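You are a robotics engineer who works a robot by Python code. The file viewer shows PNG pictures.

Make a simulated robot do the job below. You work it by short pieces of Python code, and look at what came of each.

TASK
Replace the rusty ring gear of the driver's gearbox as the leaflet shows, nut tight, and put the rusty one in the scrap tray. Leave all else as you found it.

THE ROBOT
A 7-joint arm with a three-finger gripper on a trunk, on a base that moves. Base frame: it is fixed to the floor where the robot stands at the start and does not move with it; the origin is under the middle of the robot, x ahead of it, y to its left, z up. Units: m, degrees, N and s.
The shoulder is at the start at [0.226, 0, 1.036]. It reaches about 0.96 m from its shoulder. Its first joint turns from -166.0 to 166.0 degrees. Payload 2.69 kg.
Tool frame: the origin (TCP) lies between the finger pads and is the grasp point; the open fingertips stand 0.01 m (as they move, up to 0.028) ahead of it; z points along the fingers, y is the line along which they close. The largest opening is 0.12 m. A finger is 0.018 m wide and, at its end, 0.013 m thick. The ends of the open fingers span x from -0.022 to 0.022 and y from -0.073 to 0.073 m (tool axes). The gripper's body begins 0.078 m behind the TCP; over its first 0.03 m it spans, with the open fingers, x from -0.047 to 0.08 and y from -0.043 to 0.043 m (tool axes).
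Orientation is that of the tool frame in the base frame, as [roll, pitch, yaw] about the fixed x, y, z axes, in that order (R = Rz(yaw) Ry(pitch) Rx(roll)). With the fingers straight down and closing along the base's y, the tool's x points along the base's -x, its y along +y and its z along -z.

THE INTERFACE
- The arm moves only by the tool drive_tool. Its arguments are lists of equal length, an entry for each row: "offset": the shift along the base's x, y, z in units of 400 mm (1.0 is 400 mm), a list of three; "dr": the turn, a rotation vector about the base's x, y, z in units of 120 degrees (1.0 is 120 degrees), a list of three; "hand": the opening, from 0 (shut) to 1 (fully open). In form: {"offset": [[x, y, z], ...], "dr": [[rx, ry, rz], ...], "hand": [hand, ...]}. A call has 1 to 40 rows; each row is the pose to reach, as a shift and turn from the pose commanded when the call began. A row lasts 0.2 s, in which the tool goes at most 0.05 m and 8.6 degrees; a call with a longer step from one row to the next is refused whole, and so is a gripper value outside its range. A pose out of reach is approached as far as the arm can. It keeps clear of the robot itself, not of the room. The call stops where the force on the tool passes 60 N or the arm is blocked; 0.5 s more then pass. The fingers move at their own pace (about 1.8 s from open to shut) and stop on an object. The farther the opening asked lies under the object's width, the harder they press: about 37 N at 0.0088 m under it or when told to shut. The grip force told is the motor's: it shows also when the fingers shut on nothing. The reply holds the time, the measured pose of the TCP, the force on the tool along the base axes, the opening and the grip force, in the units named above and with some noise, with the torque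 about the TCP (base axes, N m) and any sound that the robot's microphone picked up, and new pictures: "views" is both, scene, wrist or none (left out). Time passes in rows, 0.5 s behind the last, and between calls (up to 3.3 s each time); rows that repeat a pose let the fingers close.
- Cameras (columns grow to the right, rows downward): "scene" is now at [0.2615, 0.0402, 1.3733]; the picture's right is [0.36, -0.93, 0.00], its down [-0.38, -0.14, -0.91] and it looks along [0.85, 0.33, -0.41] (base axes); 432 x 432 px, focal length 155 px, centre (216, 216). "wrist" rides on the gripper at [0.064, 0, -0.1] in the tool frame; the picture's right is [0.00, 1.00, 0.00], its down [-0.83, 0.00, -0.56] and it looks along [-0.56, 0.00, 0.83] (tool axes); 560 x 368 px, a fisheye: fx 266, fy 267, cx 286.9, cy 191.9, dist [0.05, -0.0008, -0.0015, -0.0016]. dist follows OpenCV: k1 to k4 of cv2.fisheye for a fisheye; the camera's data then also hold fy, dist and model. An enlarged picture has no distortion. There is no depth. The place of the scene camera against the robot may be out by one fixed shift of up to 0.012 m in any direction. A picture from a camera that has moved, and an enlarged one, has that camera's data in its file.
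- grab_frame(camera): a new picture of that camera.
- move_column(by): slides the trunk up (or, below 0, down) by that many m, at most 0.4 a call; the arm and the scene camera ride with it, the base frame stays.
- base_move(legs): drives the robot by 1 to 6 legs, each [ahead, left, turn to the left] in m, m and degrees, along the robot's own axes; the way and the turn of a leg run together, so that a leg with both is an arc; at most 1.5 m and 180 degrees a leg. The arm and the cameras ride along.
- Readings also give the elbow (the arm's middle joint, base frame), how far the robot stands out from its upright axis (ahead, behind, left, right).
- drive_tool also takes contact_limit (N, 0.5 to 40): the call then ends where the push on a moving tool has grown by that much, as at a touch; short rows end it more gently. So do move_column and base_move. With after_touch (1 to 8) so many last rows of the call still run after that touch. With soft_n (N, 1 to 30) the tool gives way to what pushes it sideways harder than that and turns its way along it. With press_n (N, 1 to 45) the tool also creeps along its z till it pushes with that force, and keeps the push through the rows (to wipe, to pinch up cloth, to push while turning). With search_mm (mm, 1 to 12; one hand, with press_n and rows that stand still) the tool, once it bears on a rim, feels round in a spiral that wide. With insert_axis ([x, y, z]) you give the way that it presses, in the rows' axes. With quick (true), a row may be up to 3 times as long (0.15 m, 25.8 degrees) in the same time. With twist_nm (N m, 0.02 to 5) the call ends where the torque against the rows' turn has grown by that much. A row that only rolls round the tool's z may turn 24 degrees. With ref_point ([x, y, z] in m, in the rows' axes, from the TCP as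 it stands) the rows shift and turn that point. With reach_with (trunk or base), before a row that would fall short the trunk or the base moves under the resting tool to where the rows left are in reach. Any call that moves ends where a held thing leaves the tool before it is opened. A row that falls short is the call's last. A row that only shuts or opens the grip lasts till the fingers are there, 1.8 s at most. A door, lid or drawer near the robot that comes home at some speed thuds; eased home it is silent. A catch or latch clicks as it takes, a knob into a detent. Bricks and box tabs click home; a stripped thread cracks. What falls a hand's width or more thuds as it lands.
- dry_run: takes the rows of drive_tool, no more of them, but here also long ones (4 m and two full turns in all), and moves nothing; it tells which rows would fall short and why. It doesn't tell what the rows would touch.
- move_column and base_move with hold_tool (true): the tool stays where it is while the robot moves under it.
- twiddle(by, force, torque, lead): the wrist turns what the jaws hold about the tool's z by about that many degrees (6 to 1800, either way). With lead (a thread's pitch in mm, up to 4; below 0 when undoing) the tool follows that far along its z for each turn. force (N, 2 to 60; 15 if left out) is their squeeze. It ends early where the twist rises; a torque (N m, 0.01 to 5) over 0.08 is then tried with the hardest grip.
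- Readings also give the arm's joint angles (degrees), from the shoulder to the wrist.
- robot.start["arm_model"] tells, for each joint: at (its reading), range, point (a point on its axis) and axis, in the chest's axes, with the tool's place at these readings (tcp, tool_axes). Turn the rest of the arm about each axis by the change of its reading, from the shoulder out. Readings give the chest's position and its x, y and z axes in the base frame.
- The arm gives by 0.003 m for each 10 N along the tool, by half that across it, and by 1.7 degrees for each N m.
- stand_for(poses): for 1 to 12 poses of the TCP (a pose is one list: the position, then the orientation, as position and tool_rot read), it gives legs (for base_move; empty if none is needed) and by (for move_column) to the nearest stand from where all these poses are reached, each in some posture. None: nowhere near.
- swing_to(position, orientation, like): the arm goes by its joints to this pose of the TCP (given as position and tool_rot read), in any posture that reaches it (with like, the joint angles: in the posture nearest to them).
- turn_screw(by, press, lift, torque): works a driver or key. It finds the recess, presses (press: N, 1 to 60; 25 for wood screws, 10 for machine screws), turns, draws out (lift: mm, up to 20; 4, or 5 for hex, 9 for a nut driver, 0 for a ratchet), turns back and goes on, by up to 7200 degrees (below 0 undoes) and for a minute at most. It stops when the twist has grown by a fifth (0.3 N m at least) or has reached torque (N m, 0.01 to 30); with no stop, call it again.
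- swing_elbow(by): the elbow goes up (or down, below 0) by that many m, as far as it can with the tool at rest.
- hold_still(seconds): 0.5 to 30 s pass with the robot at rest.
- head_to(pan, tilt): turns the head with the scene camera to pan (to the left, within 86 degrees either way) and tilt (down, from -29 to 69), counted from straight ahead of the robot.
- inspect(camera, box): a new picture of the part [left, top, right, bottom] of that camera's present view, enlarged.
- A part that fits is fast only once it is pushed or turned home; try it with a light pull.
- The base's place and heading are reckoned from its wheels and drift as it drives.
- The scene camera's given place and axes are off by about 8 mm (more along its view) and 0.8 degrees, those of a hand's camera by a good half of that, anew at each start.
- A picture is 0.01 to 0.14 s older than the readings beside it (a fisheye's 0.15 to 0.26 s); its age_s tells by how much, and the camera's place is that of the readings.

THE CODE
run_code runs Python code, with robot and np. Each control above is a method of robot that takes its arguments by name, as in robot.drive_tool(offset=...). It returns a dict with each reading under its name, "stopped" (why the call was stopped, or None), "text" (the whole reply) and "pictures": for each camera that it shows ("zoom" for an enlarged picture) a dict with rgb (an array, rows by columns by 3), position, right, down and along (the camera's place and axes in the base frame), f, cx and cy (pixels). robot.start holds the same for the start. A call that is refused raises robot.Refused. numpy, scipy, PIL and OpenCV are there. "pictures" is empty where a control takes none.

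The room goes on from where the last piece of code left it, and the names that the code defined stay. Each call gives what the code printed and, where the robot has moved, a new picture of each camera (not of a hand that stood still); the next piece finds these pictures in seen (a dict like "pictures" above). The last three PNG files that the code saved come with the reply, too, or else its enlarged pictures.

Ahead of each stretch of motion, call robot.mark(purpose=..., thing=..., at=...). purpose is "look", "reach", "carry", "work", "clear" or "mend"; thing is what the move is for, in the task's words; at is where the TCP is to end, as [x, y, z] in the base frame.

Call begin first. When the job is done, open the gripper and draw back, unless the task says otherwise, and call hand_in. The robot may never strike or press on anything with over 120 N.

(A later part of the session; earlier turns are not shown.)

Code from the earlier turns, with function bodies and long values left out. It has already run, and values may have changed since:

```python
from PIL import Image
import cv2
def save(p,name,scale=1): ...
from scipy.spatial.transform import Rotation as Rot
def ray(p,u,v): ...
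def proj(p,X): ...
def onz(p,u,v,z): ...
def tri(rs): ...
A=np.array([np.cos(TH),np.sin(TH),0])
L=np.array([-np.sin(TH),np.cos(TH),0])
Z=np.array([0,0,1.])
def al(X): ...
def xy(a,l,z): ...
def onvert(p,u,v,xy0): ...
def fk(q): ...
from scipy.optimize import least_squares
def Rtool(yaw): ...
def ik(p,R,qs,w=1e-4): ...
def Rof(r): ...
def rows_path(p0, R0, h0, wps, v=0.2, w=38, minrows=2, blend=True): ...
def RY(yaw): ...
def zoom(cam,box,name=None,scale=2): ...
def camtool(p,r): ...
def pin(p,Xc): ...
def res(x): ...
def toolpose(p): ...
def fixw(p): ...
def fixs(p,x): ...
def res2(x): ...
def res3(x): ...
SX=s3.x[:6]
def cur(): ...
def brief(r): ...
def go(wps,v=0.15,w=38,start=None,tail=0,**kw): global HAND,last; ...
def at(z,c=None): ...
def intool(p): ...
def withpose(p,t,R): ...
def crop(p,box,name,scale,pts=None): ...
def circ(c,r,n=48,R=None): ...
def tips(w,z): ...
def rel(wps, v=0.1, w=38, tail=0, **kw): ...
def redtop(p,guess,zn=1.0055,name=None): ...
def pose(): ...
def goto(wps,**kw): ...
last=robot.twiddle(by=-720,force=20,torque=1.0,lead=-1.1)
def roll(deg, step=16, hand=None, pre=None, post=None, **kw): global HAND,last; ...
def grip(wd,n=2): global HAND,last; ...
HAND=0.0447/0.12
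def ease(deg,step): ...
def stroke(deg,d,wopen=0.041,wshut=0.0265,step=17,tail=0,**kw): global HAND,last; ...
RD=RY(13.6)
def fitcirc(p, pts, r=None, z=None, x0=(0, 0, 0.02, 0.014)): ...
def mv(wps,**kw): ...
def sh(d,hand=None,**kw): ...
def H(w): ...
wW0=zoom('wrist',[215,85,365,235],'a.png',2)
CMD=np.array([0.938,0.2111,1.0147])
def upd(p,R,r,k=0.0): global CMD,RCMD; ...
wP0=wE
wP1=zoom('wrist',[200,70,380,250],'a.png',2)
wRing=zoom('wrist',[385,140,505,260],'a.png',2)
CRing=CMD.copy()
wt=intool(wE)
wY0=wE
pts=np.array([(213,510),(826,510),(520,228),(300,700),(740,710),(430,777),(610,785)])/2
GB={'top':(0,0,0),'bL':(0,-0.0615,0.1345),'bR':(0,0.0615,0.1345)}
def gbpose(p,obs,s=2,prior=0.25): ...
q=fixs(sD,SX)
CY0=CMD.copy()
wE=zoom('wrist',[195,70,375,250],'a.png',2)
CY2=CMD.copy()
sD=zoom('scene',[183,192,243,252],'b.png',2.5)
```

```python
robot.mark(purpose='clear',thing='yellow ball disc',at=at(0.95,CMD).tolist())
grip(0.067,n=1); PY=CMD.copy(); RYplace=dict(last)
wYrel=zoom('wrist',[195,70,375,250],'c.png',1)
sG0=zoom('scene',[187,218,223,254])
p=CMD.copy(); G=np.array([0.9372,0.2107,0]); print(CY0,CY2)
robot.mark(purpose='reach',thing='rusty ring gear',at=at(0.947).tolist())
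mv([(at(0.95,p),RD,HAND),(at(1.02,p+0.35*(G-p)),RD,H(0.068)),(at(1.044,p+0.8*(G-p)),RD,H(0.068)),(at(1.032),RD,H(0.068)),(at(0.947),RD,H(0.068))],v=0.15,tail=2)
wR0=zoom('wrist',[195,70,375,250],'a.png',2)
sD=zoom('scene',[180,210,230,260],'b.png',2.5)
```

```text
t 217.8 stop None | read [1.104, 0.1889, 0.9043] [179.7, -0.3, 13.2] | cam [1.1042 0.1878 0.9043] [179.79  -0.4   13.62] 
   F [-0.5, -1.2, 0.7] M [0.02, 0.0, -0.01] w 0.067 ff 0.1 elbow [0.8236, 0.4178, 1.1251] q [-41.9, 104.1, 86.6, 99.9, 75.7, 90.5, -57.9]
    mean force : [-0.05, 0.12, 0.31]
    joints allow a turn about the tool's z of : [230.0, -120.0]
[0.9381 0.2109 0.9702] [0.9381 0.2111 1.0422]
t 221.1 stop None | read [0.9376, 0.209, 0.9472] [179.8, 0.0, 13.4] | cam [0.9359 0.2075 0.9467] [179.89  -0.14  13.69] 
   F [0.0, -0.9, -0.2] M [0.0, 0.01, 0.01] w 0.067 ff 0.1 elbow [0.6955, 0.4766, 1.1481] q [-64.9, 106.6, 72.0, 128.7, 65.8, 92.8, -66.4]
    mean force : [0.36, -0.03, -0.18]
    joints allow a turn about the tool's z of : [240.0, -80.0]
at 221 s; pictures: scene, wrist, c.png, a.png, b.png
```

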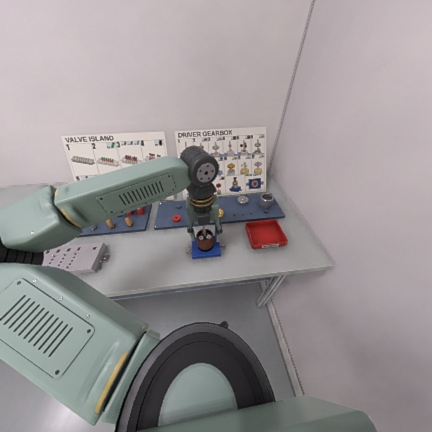

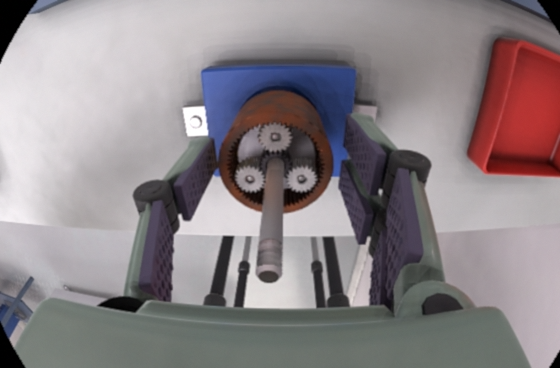

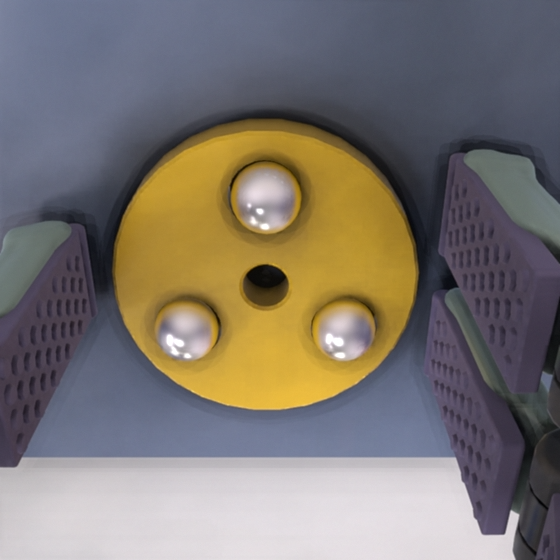

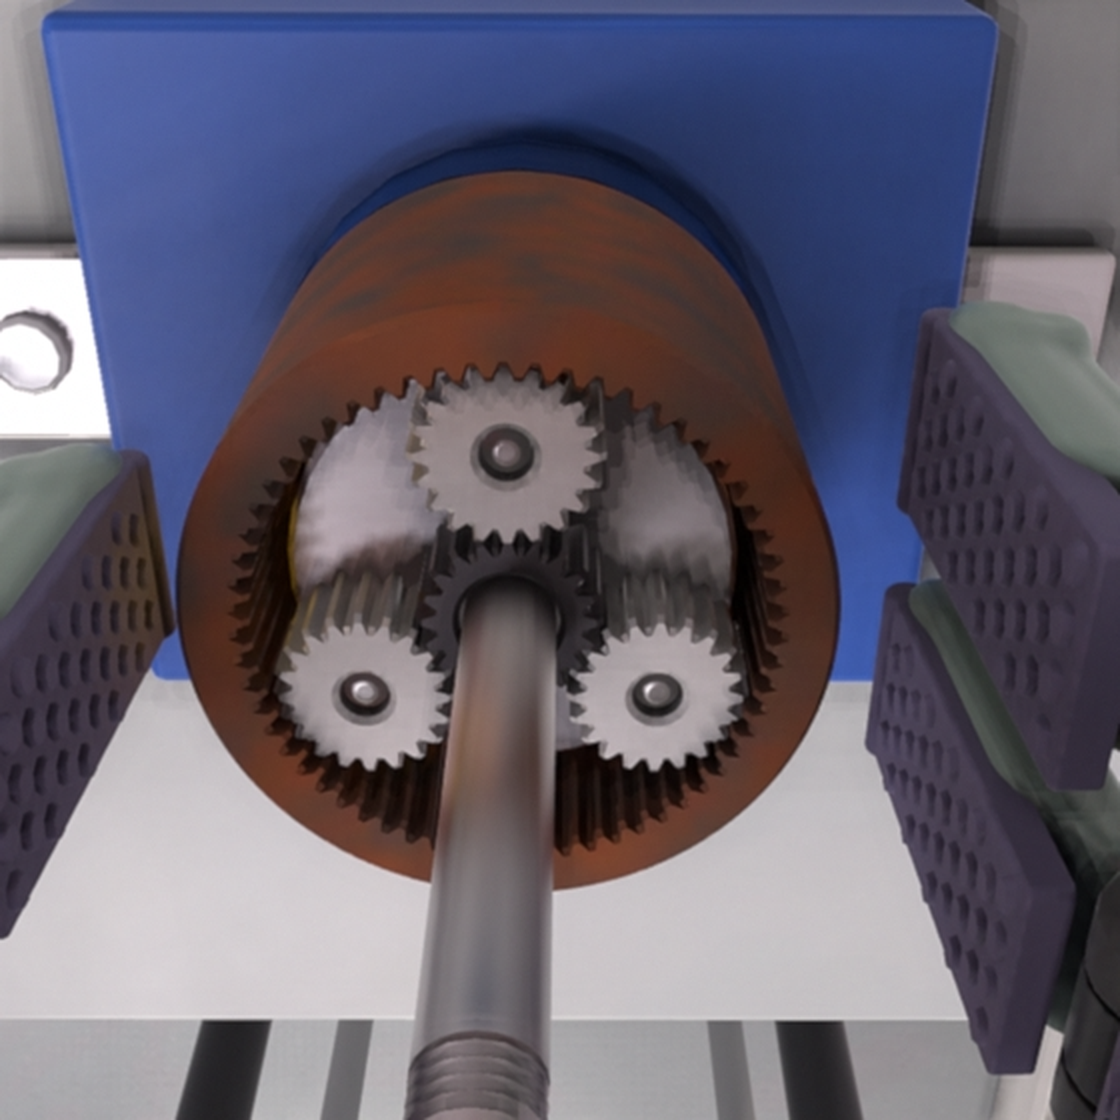

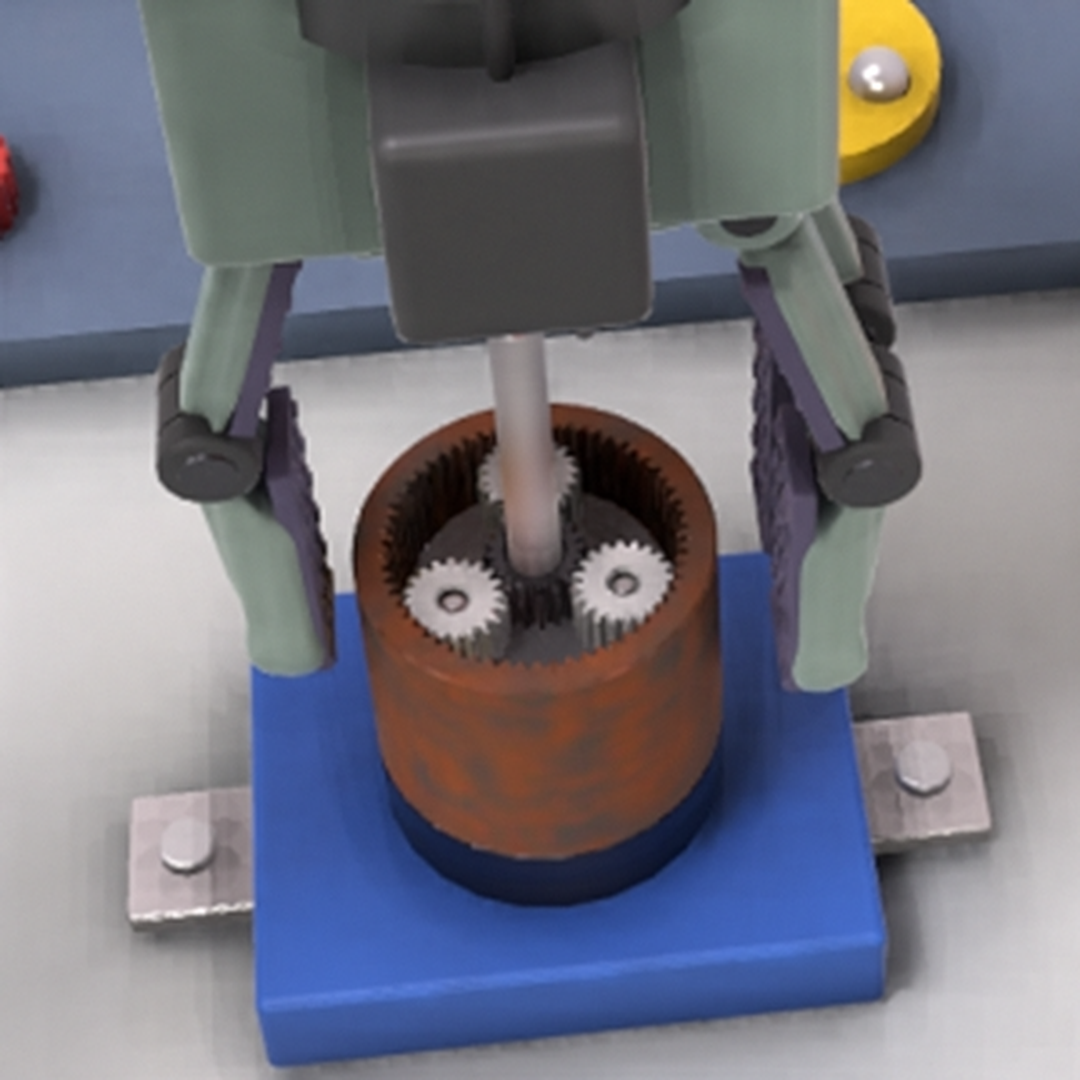

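```python
wt=intool(wR0)
pts=np.array([(177,600),(840,597),(510,298),(250,785),(770,785),(400,876),(600,885)])/2
for z in [0.006,0.008,0.010]:
    print(z,fitcirc(wt,pts,z=z,x0=(0,0,0.02,0.027)))
wR0b=zoom('wrist',[160,70,400,310],'a.png',2)
```

```text
0.006 (array([ 0.0012, -0.0011,  0.006 ,  0.027 ]), np.float64(0.3147168425123095))
0.008 (array([ 0.0001, -0.0012,  0.008 ,  0.0275]), np.float64(0.32053850097763653))
0.01 (array([-0.001 , -0.0013,  0.01  ,  0.028 ]), np.float64(0.32636002084021276))
at 221 s; pictures: a.png
```

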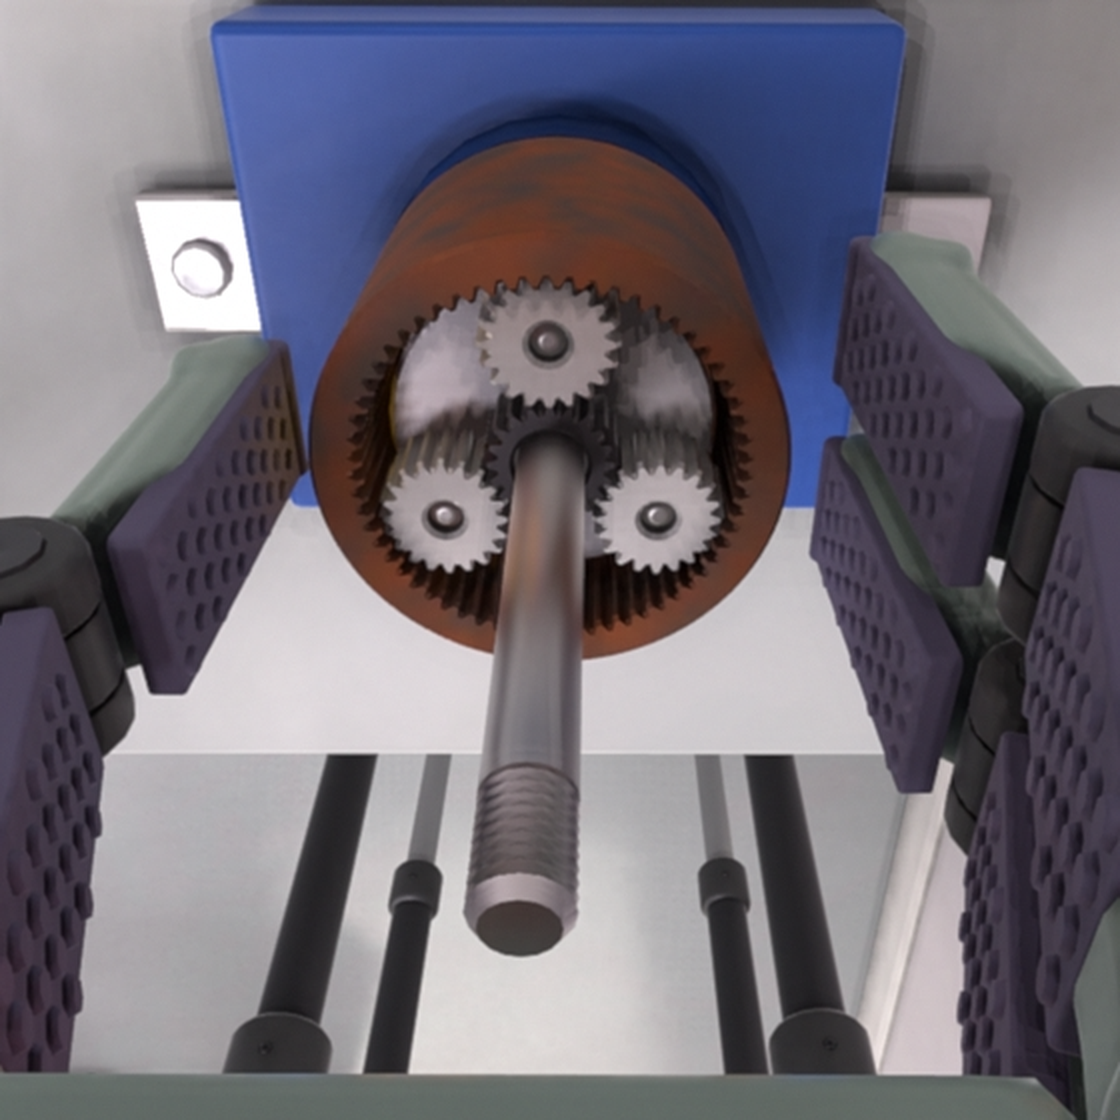

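```python
sh(0.0013*L+0.0005*A,H(0.061),v=0.015)
grip(0.0495,n=3)
wR1=zoom('wrist',[195,70,375,250],'a.png',2); CR1=CMD.copy(); RR1=dict(last)
wR1b=zoom('wrist',[160,70,400,310])
```

```text
t 222.0 stop None | read [0.9381, 0.2105, 0.9483] [179.8, 0.0, 13.4] | cam [0.9372 0.2102 0.9463] [179.77  -0.11  13.7 ] 
   F [-0.8, 0.9, 0.3] M [0.02, 0.0, 0.04] w 0.0614 ff 0.0 elbow [0.6944, 0.4765, 1.1466] q [-65.3, 106.5, 71.9, 128.7, 65.8, 92.9, -66.1]
    joints allow a turn about the tool's z of : [240.0, -80.0]
t 223.2 stop None | read [0.9381, 0.2106, 0.9483] [179.8, 0.0, 13.4] | cam [0.9372 0.2102 0.9464] [179.76  -0.1   13.74] 
   F [-0.2, -0.3, 0.5] M [0.0, 0.03, 0.05] w 0.0551 ff 20.1 elbow [0.6944, 0.4765, 1.1466] q [-65.3, 106.5, 71.9, 128.7, 65.8, 92.9, -66.1]
    mean force : [0.08, 0.04, -0.14]
    joints allow a turn about the tool's z of : [240.0, -80.0]
at 223 s; pictures: scene, wrist, a.png
```

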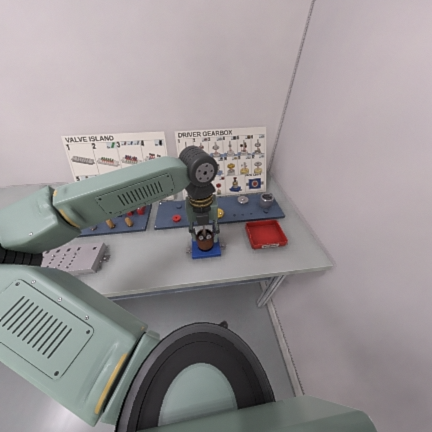

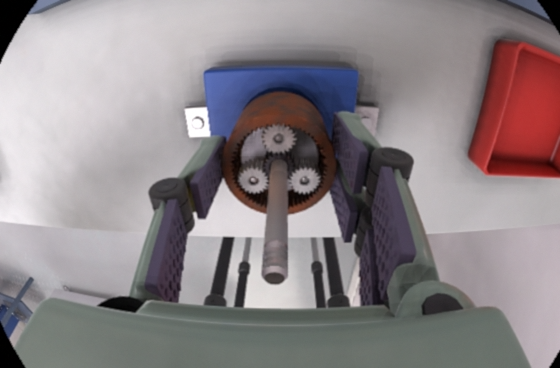

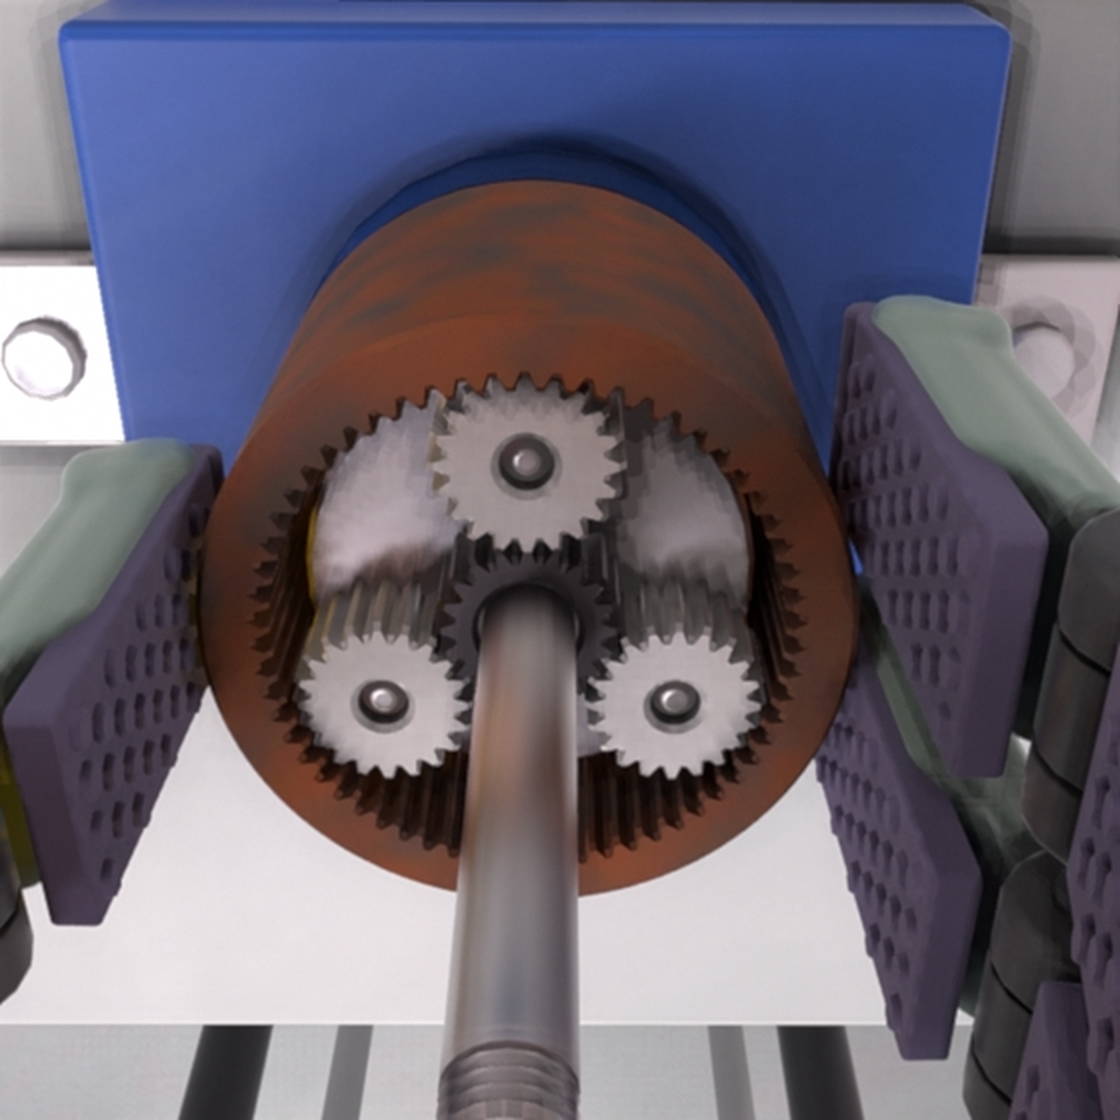

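```python
robot.mark(purpose='carry',thing='rusty ring gear',at=at(1.063).tolist())
sh(0.022*Z,v=0.015,contact_limit=6)
wR2=zoom('wrist',[195,70,375,250],'a.png',2); CR2=CMD.copy()
sD=zoom('scene',[180,210,230,260],'b.png',2.5)
```

```text
t 225.5 stop None | read [0.9371, 0.2108, 0.9697] [179.8, -0.1, 13.4] | cam [0.9354 0.2103 0.9691] [179.8   -0.24  13.63] 
   F [1.0, -0.2, -3.0] M [0.01, -0.02, -0.02] w 0.0551 ff 20.6 elbow [0.6909, 0.4754, 1.1586] q [-65.7, 107.8, 69.1, 127.4, 63.1, 94.6, -65.5]
    joints allow a turn about the tool's z of : [240.0, -70.0]
at 226 s; pictures: scene, wrist, a.png, b.png
```

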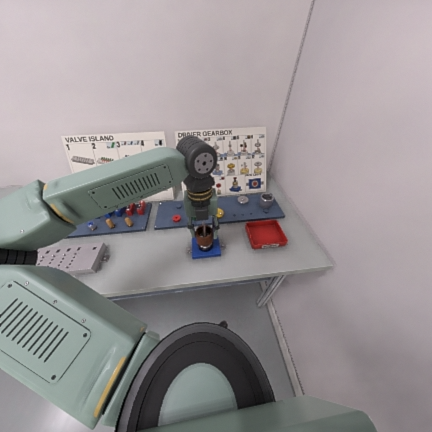

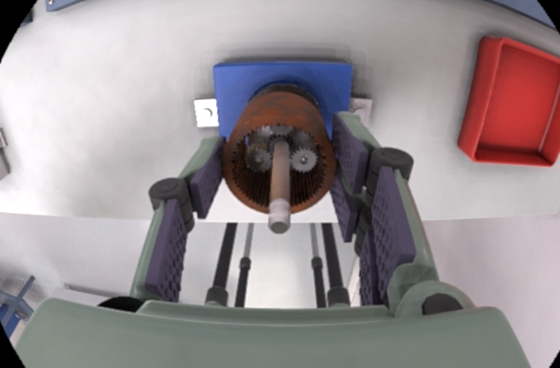

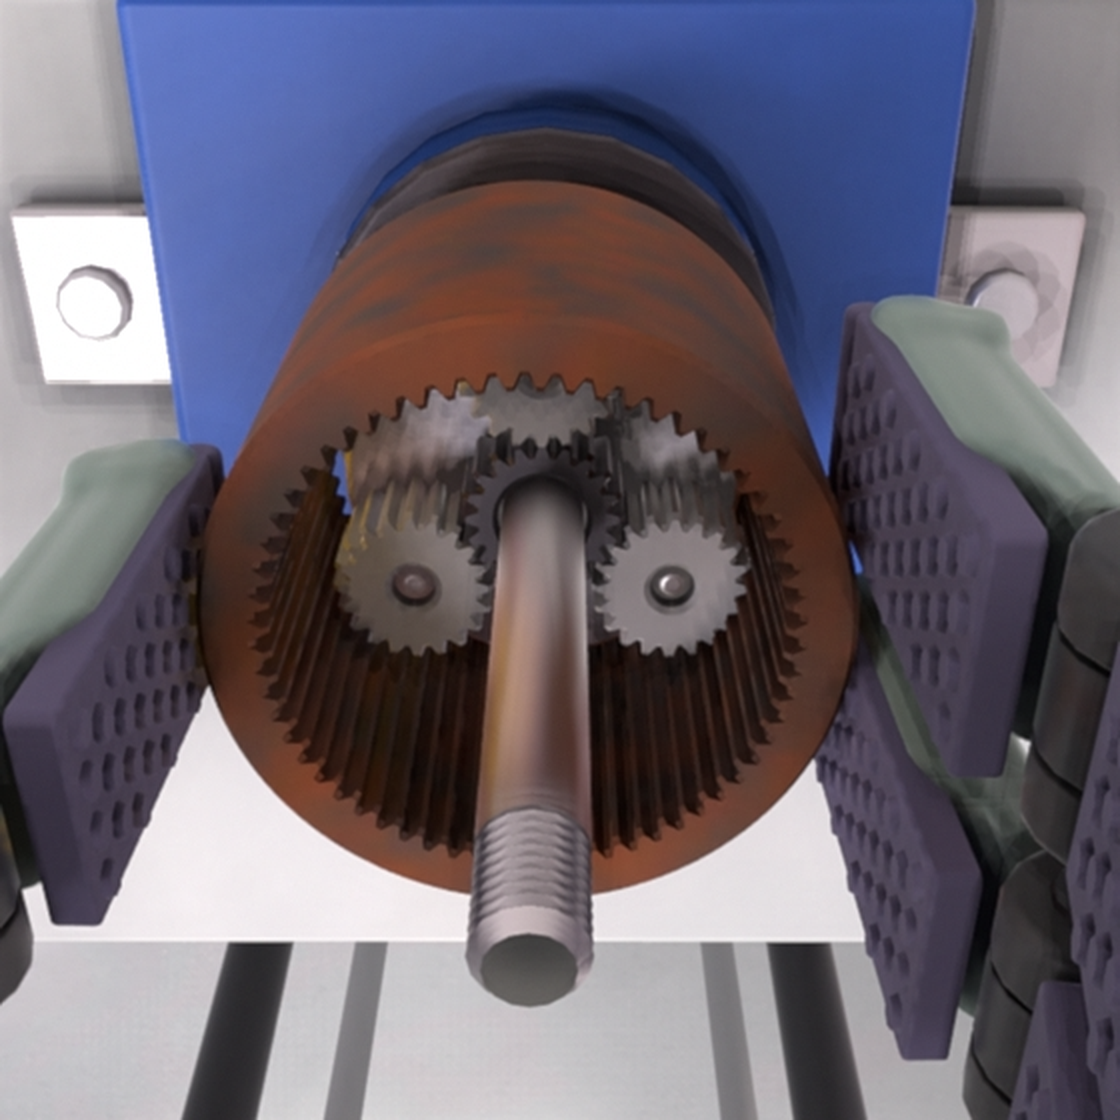

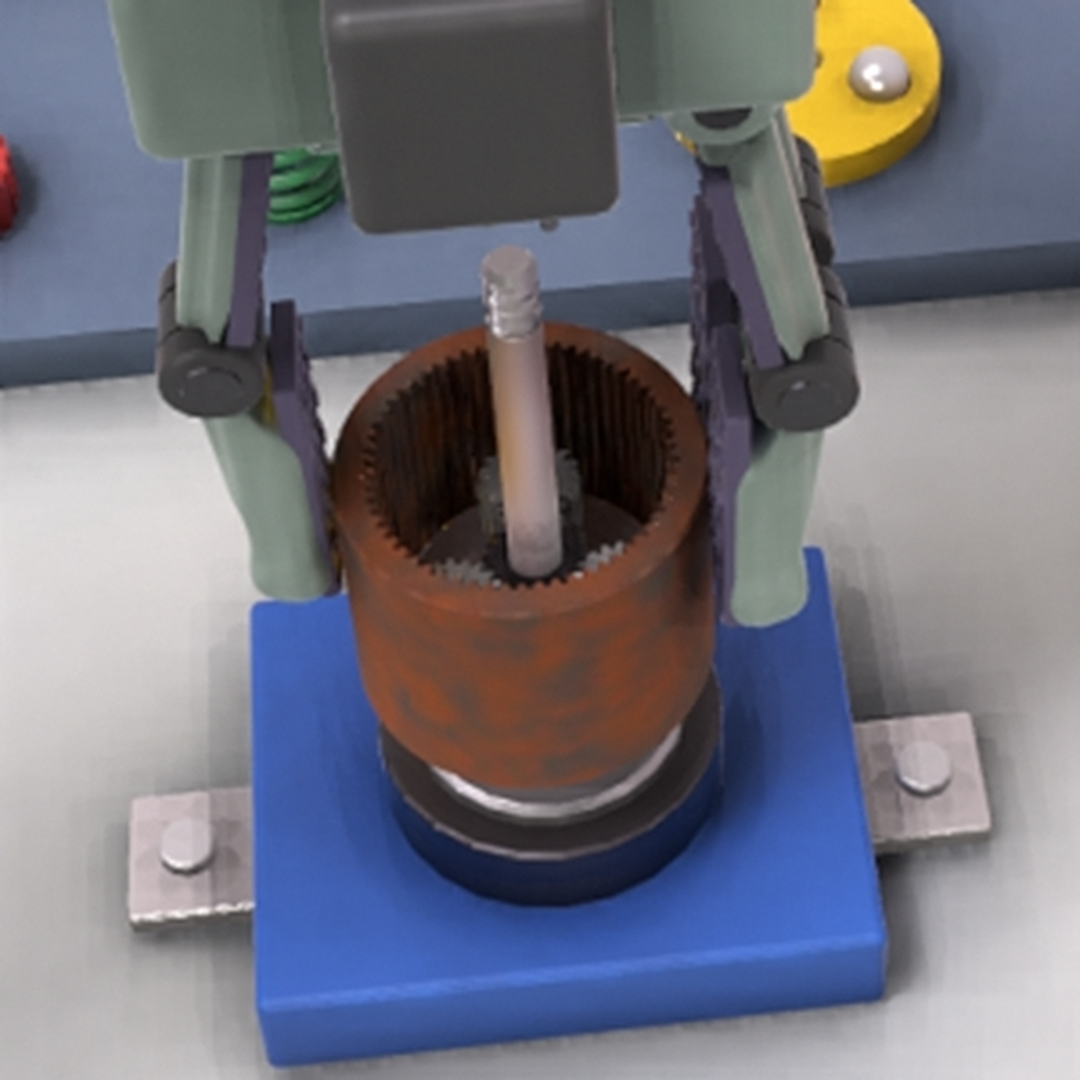

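```python
sh(0.024*Z-0.0004*L,v=0.018,contact_limit=6)
wR3=zoom('wrist',[195,50,375,230],'a.png',2); CR3=CMD.copy(); RR3=dict(last)
sR3=zoom('scene',[180,210,230,260],'b.png',2.5)
```

```text
t 227.8 stop None | read [0.9366, 0.211, 0.9928] [179.8, 0.0, 13.4] | cam [0.936  0.2105 0.9938] [179.77  -0.19  13.7 ] 
   F [-0.2, -0.6, -2.7] M [-0.03, -0.02, 0.02] w 0.0551 ff 20.5 elbow [0.6902, 0.4703, 1.1663] q [-65.6, 109.3, 66.5, 125.3, 60.5, 96.5, -64.9]
    joints allow a turn about the tool's z of : [240.0, -50.0]
at 228 s; pictures: scene, wrist, a.png, b.png
```

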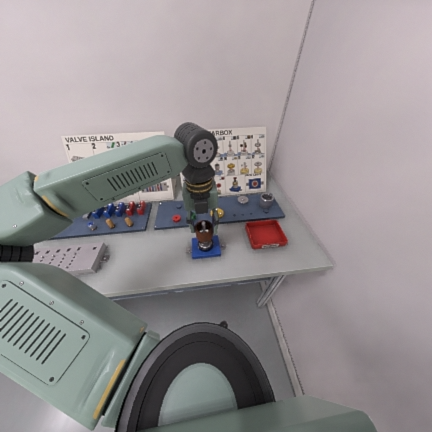

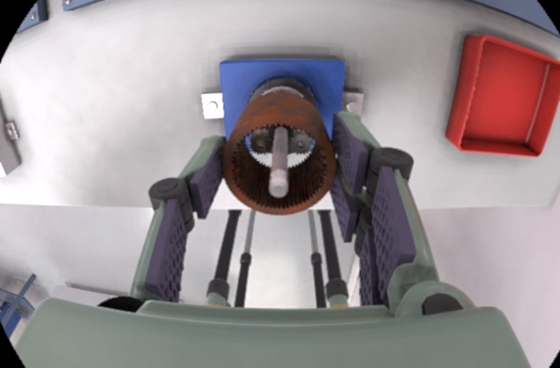

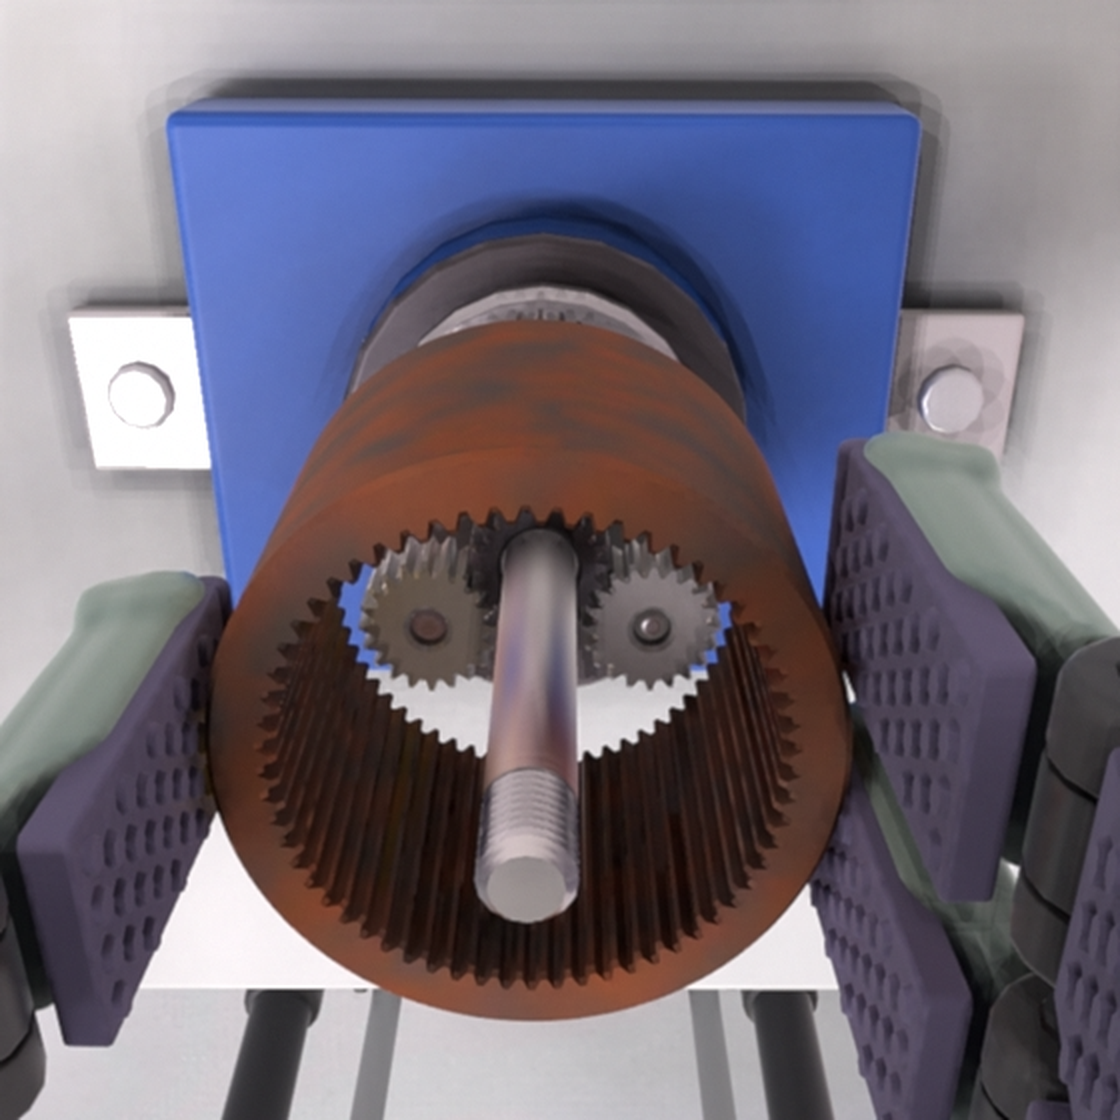

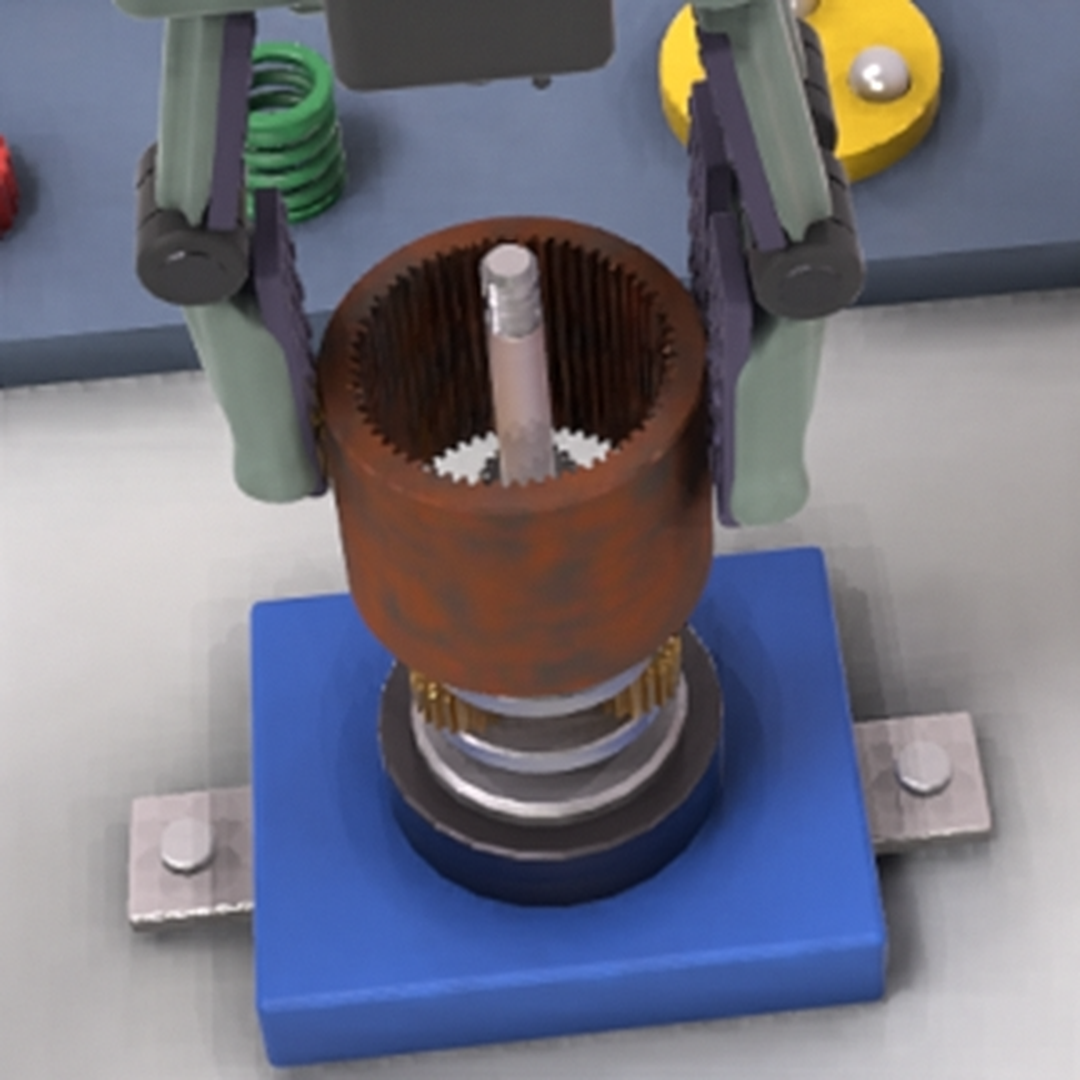

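```python
PT_=xy(0.985,-0.249,0); p=CMD.copy()
robot.mark(purpose='carry',thing='rusty ring gear to the scrap tray',at=at(0.915,PT_).tolist())
mv([(at(1.066,p),RD,HAND),(at(1.068,p+0.2*(PT_-p)),RD,HAND),(at(1.03,p+0.65*(PT_-p)),RD,HAND),(at(0.975,p+0.96*(PT_-p)),RD,HAND),(at(0.928,PT_),RD,HAND)],v=0.13)
wE=zoom('wrist',[150,30,410,290],'a.png',2)
sD=zoom('scene',[185,195,295,275],'b.png',2.5)
```

```text
t 231.7 stop None | read [1.0148, -0.0041, 0.929] [179.8, 0.0, 13.4] | cam [ 1.0131 -0.0065  0.9292] [179.79  -0.14  13.73] 
   F [0.2, -0.2, -4.3] M [-0.03, 0.04, -0.03] w 0.0551 ff 20.3 elbow [0.8881, 0.3362, 1.1435] q [-24.5, 106.3, 81.4, 112.2, 71.7, 91.3, -88.5]
    joints allow a turn about the tool's z of : [260.0, -90.0]
at 232 s; pictures: scene, wrist, a.png, b.png
```

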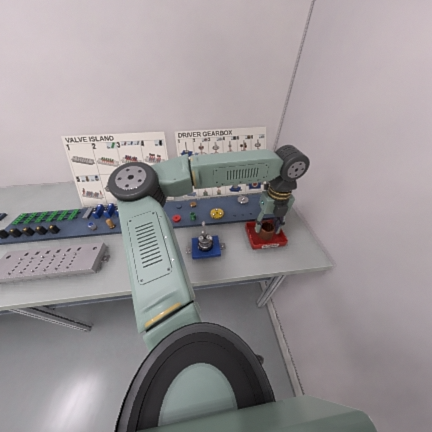

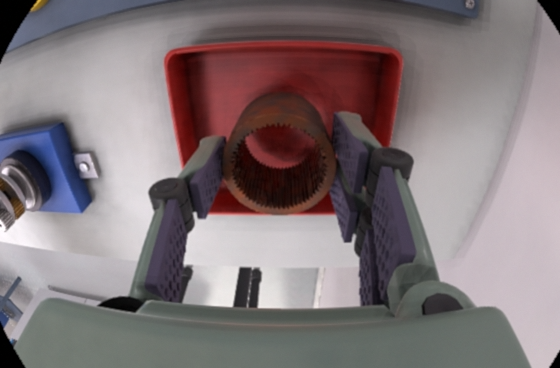

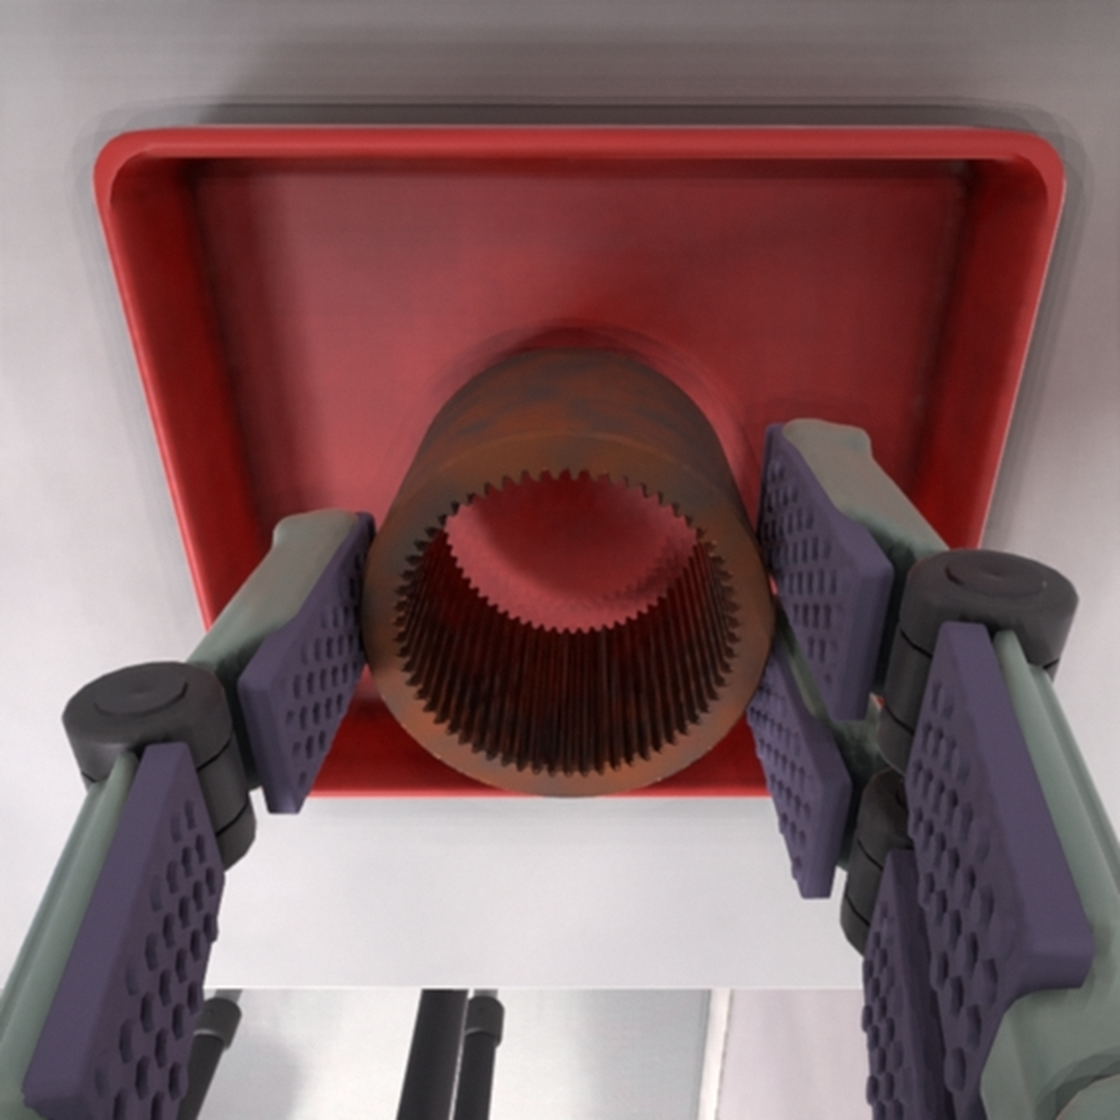

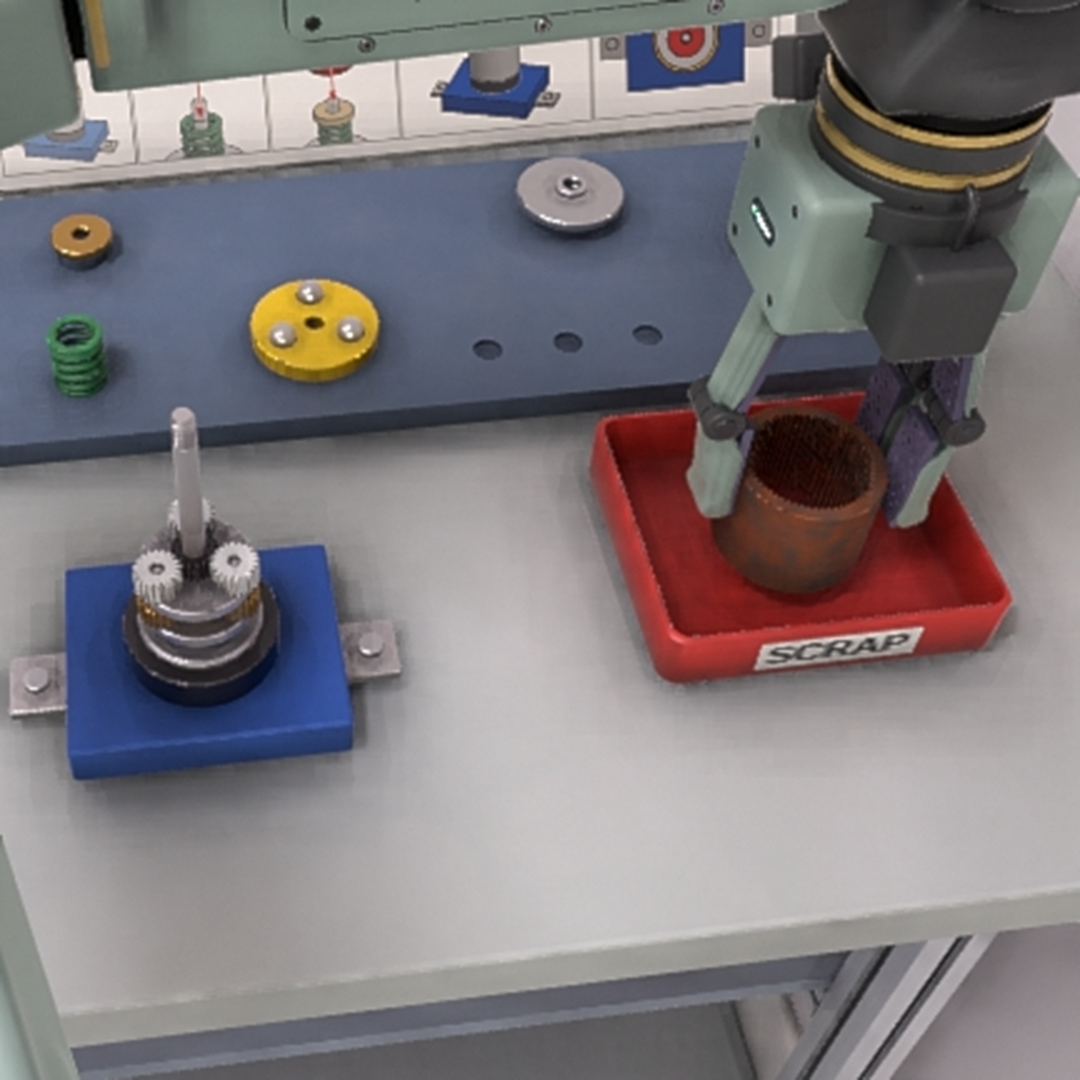

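```python
sh([0,0,-0.022],v=0.016,contact_limit=4)
wt=intool(wRing)
pts=np.array([(210,632),(400,487),(620,436),(800,480),(862,595),(800,745),(600,905),(400,947)])/2
for z in [0.001,0.003,0.005]:
    x,e=fitcirc(wt,pts,z=z,x0=(-0.03,0.09,0.003,0.027)); print(z,x,e,CRing+RD.apply(x[:3]))
def unwrap(p,c,z,r0,r1,nr=40,nt=1440):
    q=intool(p); th=np.arange(nt)*2*np.pi/nt; rr=np.linspace(r0,r1,nr)
    X=np.stack([c[0]+rr[:,None]*np.cos(th),c[1]+rr[:,None]*np.sin(th),np.full((nr,nt),z)],-1).reshape(-1,3)
    uv=proj(q,X).reshape(nr,nt,2).astype(np.float32)-0.5
    return cv2.remap(np.asarray(p['rgb']).astype(np.uint8),uv[...,0],uv[...,1],cv2.INTER_CUBIC)
wt=intool(wR3)
pts=np.array([(210,738),(852,735),(530,1021),(530,447),(290,925),(770,925)])/2
x,e=fitcirc(wt,pts,z=0.007,x0=(0,0,0.007,0.027)); print('old in hand',x,e); OLD=x
U=unwrap(wR3,x,0.007,0.019,0.029,nr=80); Image.fromarray(np.clip(U*2.0,0,255).astype(np.uint8)).resize((1440,240)).save('a.png')
```

```text
t 233.4 stop stopped in row 6: the force on the tool changed by as much as was asked; the commanded pose now lies on the row's line, as far along as the tool got | read [1.0148, -0.0036, 0.9172] [179.8, 0.0, 13.4] | cam [ 1.0135 -0.0029  0.9174] [179.79  -0.07  13.64] 
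   F [0.0, -0.1, -2.0] M [0.03, -0.02, -0.01] w 0.0551 ff 20.4 elbow [0.8898, 0.3378, 1.1366] q [-24.8, 105.6, 82.6, 112.9, 72.8, 90.4, -88.6]
    joints allow a turn about the tool's z of : [260.0, -90.0]
    stopped in row 6 : the force on the tool changed by as much as was asked; the commanded pose now lies on the row's line, as far along as the tool got
0.001 [-0.0301  0.0956  0.001   0.0267] 0.6245435595596469 [ 1.1937 -0.021   0.919 ]
0.003 [-0.0318  0.0973  0.003   0.0272] 0.6366563884795604 [ 1.1925 -0.0231  0.917 ]
0.005 [-0.0336  0.0991  0.005   0.0278] 0.6487692115976218 [ 1.1912 -0.0252  0.915 ]
old in hand [-0.0001  0.0006  0.007   0.0271] 0.27300042053373175
at 233 s; pictures: scene, wrist, a.png
```

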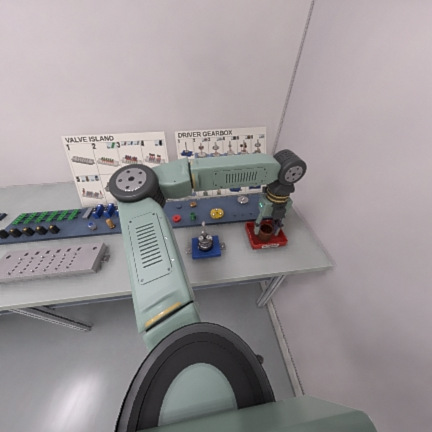

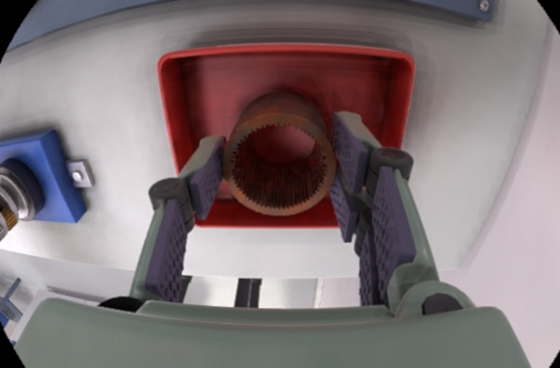

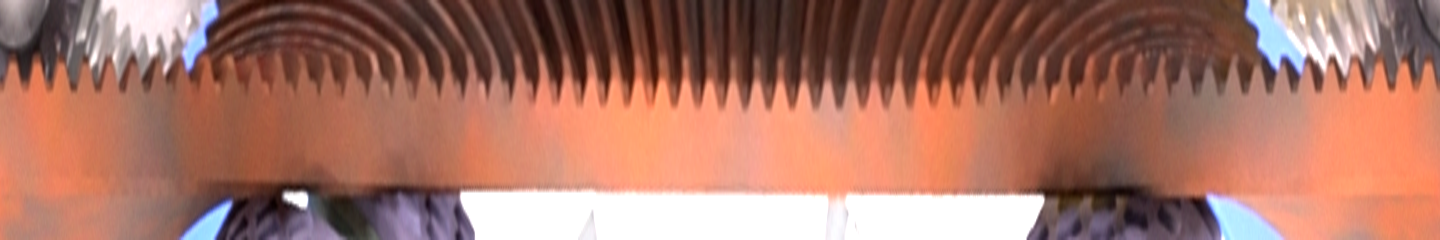

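```python
robot.mark(purpose='clear',thing='rusty ring gear',at=at(0.96,CMD).tolist())
grip(0.069,n=1)
p=CMD.copy(); PR=np.array([1.1927,-0.0228,0])
robot.mark(purpose='reach',thing='new ring gear',at=at(0.9255,PR).tolist())
mv([(at(0.957,p),RD,HAND),(at(0.975,p+0.3*(PR-p)),RD,H(0.072)),(at(0.975,p+0.8*(PR-p)),RD,H(0.072)),(at(0.958,PR),RD,H(0.072)),(at(0.9255,PR),RD,H(0.072))],v=0.14,tail=2)
wN0r=zoom('wrist',[195,70,375,250],'a.png',2)
sD=zoom('scene',[235,175,305,255],'b.png',2.5)
```

```text
t 234.7 stop None | read [1.0149, -0.0036, 0.9171] [179.8, 0.0, 13.4] | cam [ 1.0136 -0.0029  0.9173] [179.79  -0.05  13.64] 
   F [0.9, -0.1, -0.3] M [0.0, 0.03, -0.02] w 0.069 ff 0.1 elbow [0.8898, 0.3378, 1.1366] q [-24.7, 105.6, 82.6, 112.8, 72.8, 90.3, -88.5]
    mean force : [0.09, 0.07, -0.5]
    joints allow a turn about the tool's z of : [260.0, -90.0]
t 237.6 stop None | read [1.1923, -0.0221, 0.9261] [-180.0, -0.3, 13.5] | cam [ 1.1904 -0.023   0.9258] [-179.96   -0.35   13.72] 
   F [0.0, 1.4, 3.6] M [0.05, -0.01, 0.01] w 0.0739 ff 1.2 elbow [0.9368, 0.2339, 1.1227] q [-6.0, 103.9, 89.9, 70.4, 77.1, 94.7, -64.5]
    mean force : [-1.14, 2.29, 6.98]
    joints allow a turn about the tool's z of : [230.0, -110.0]
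at 238 s; pictures: scene, wrist, a.png, b.png
```

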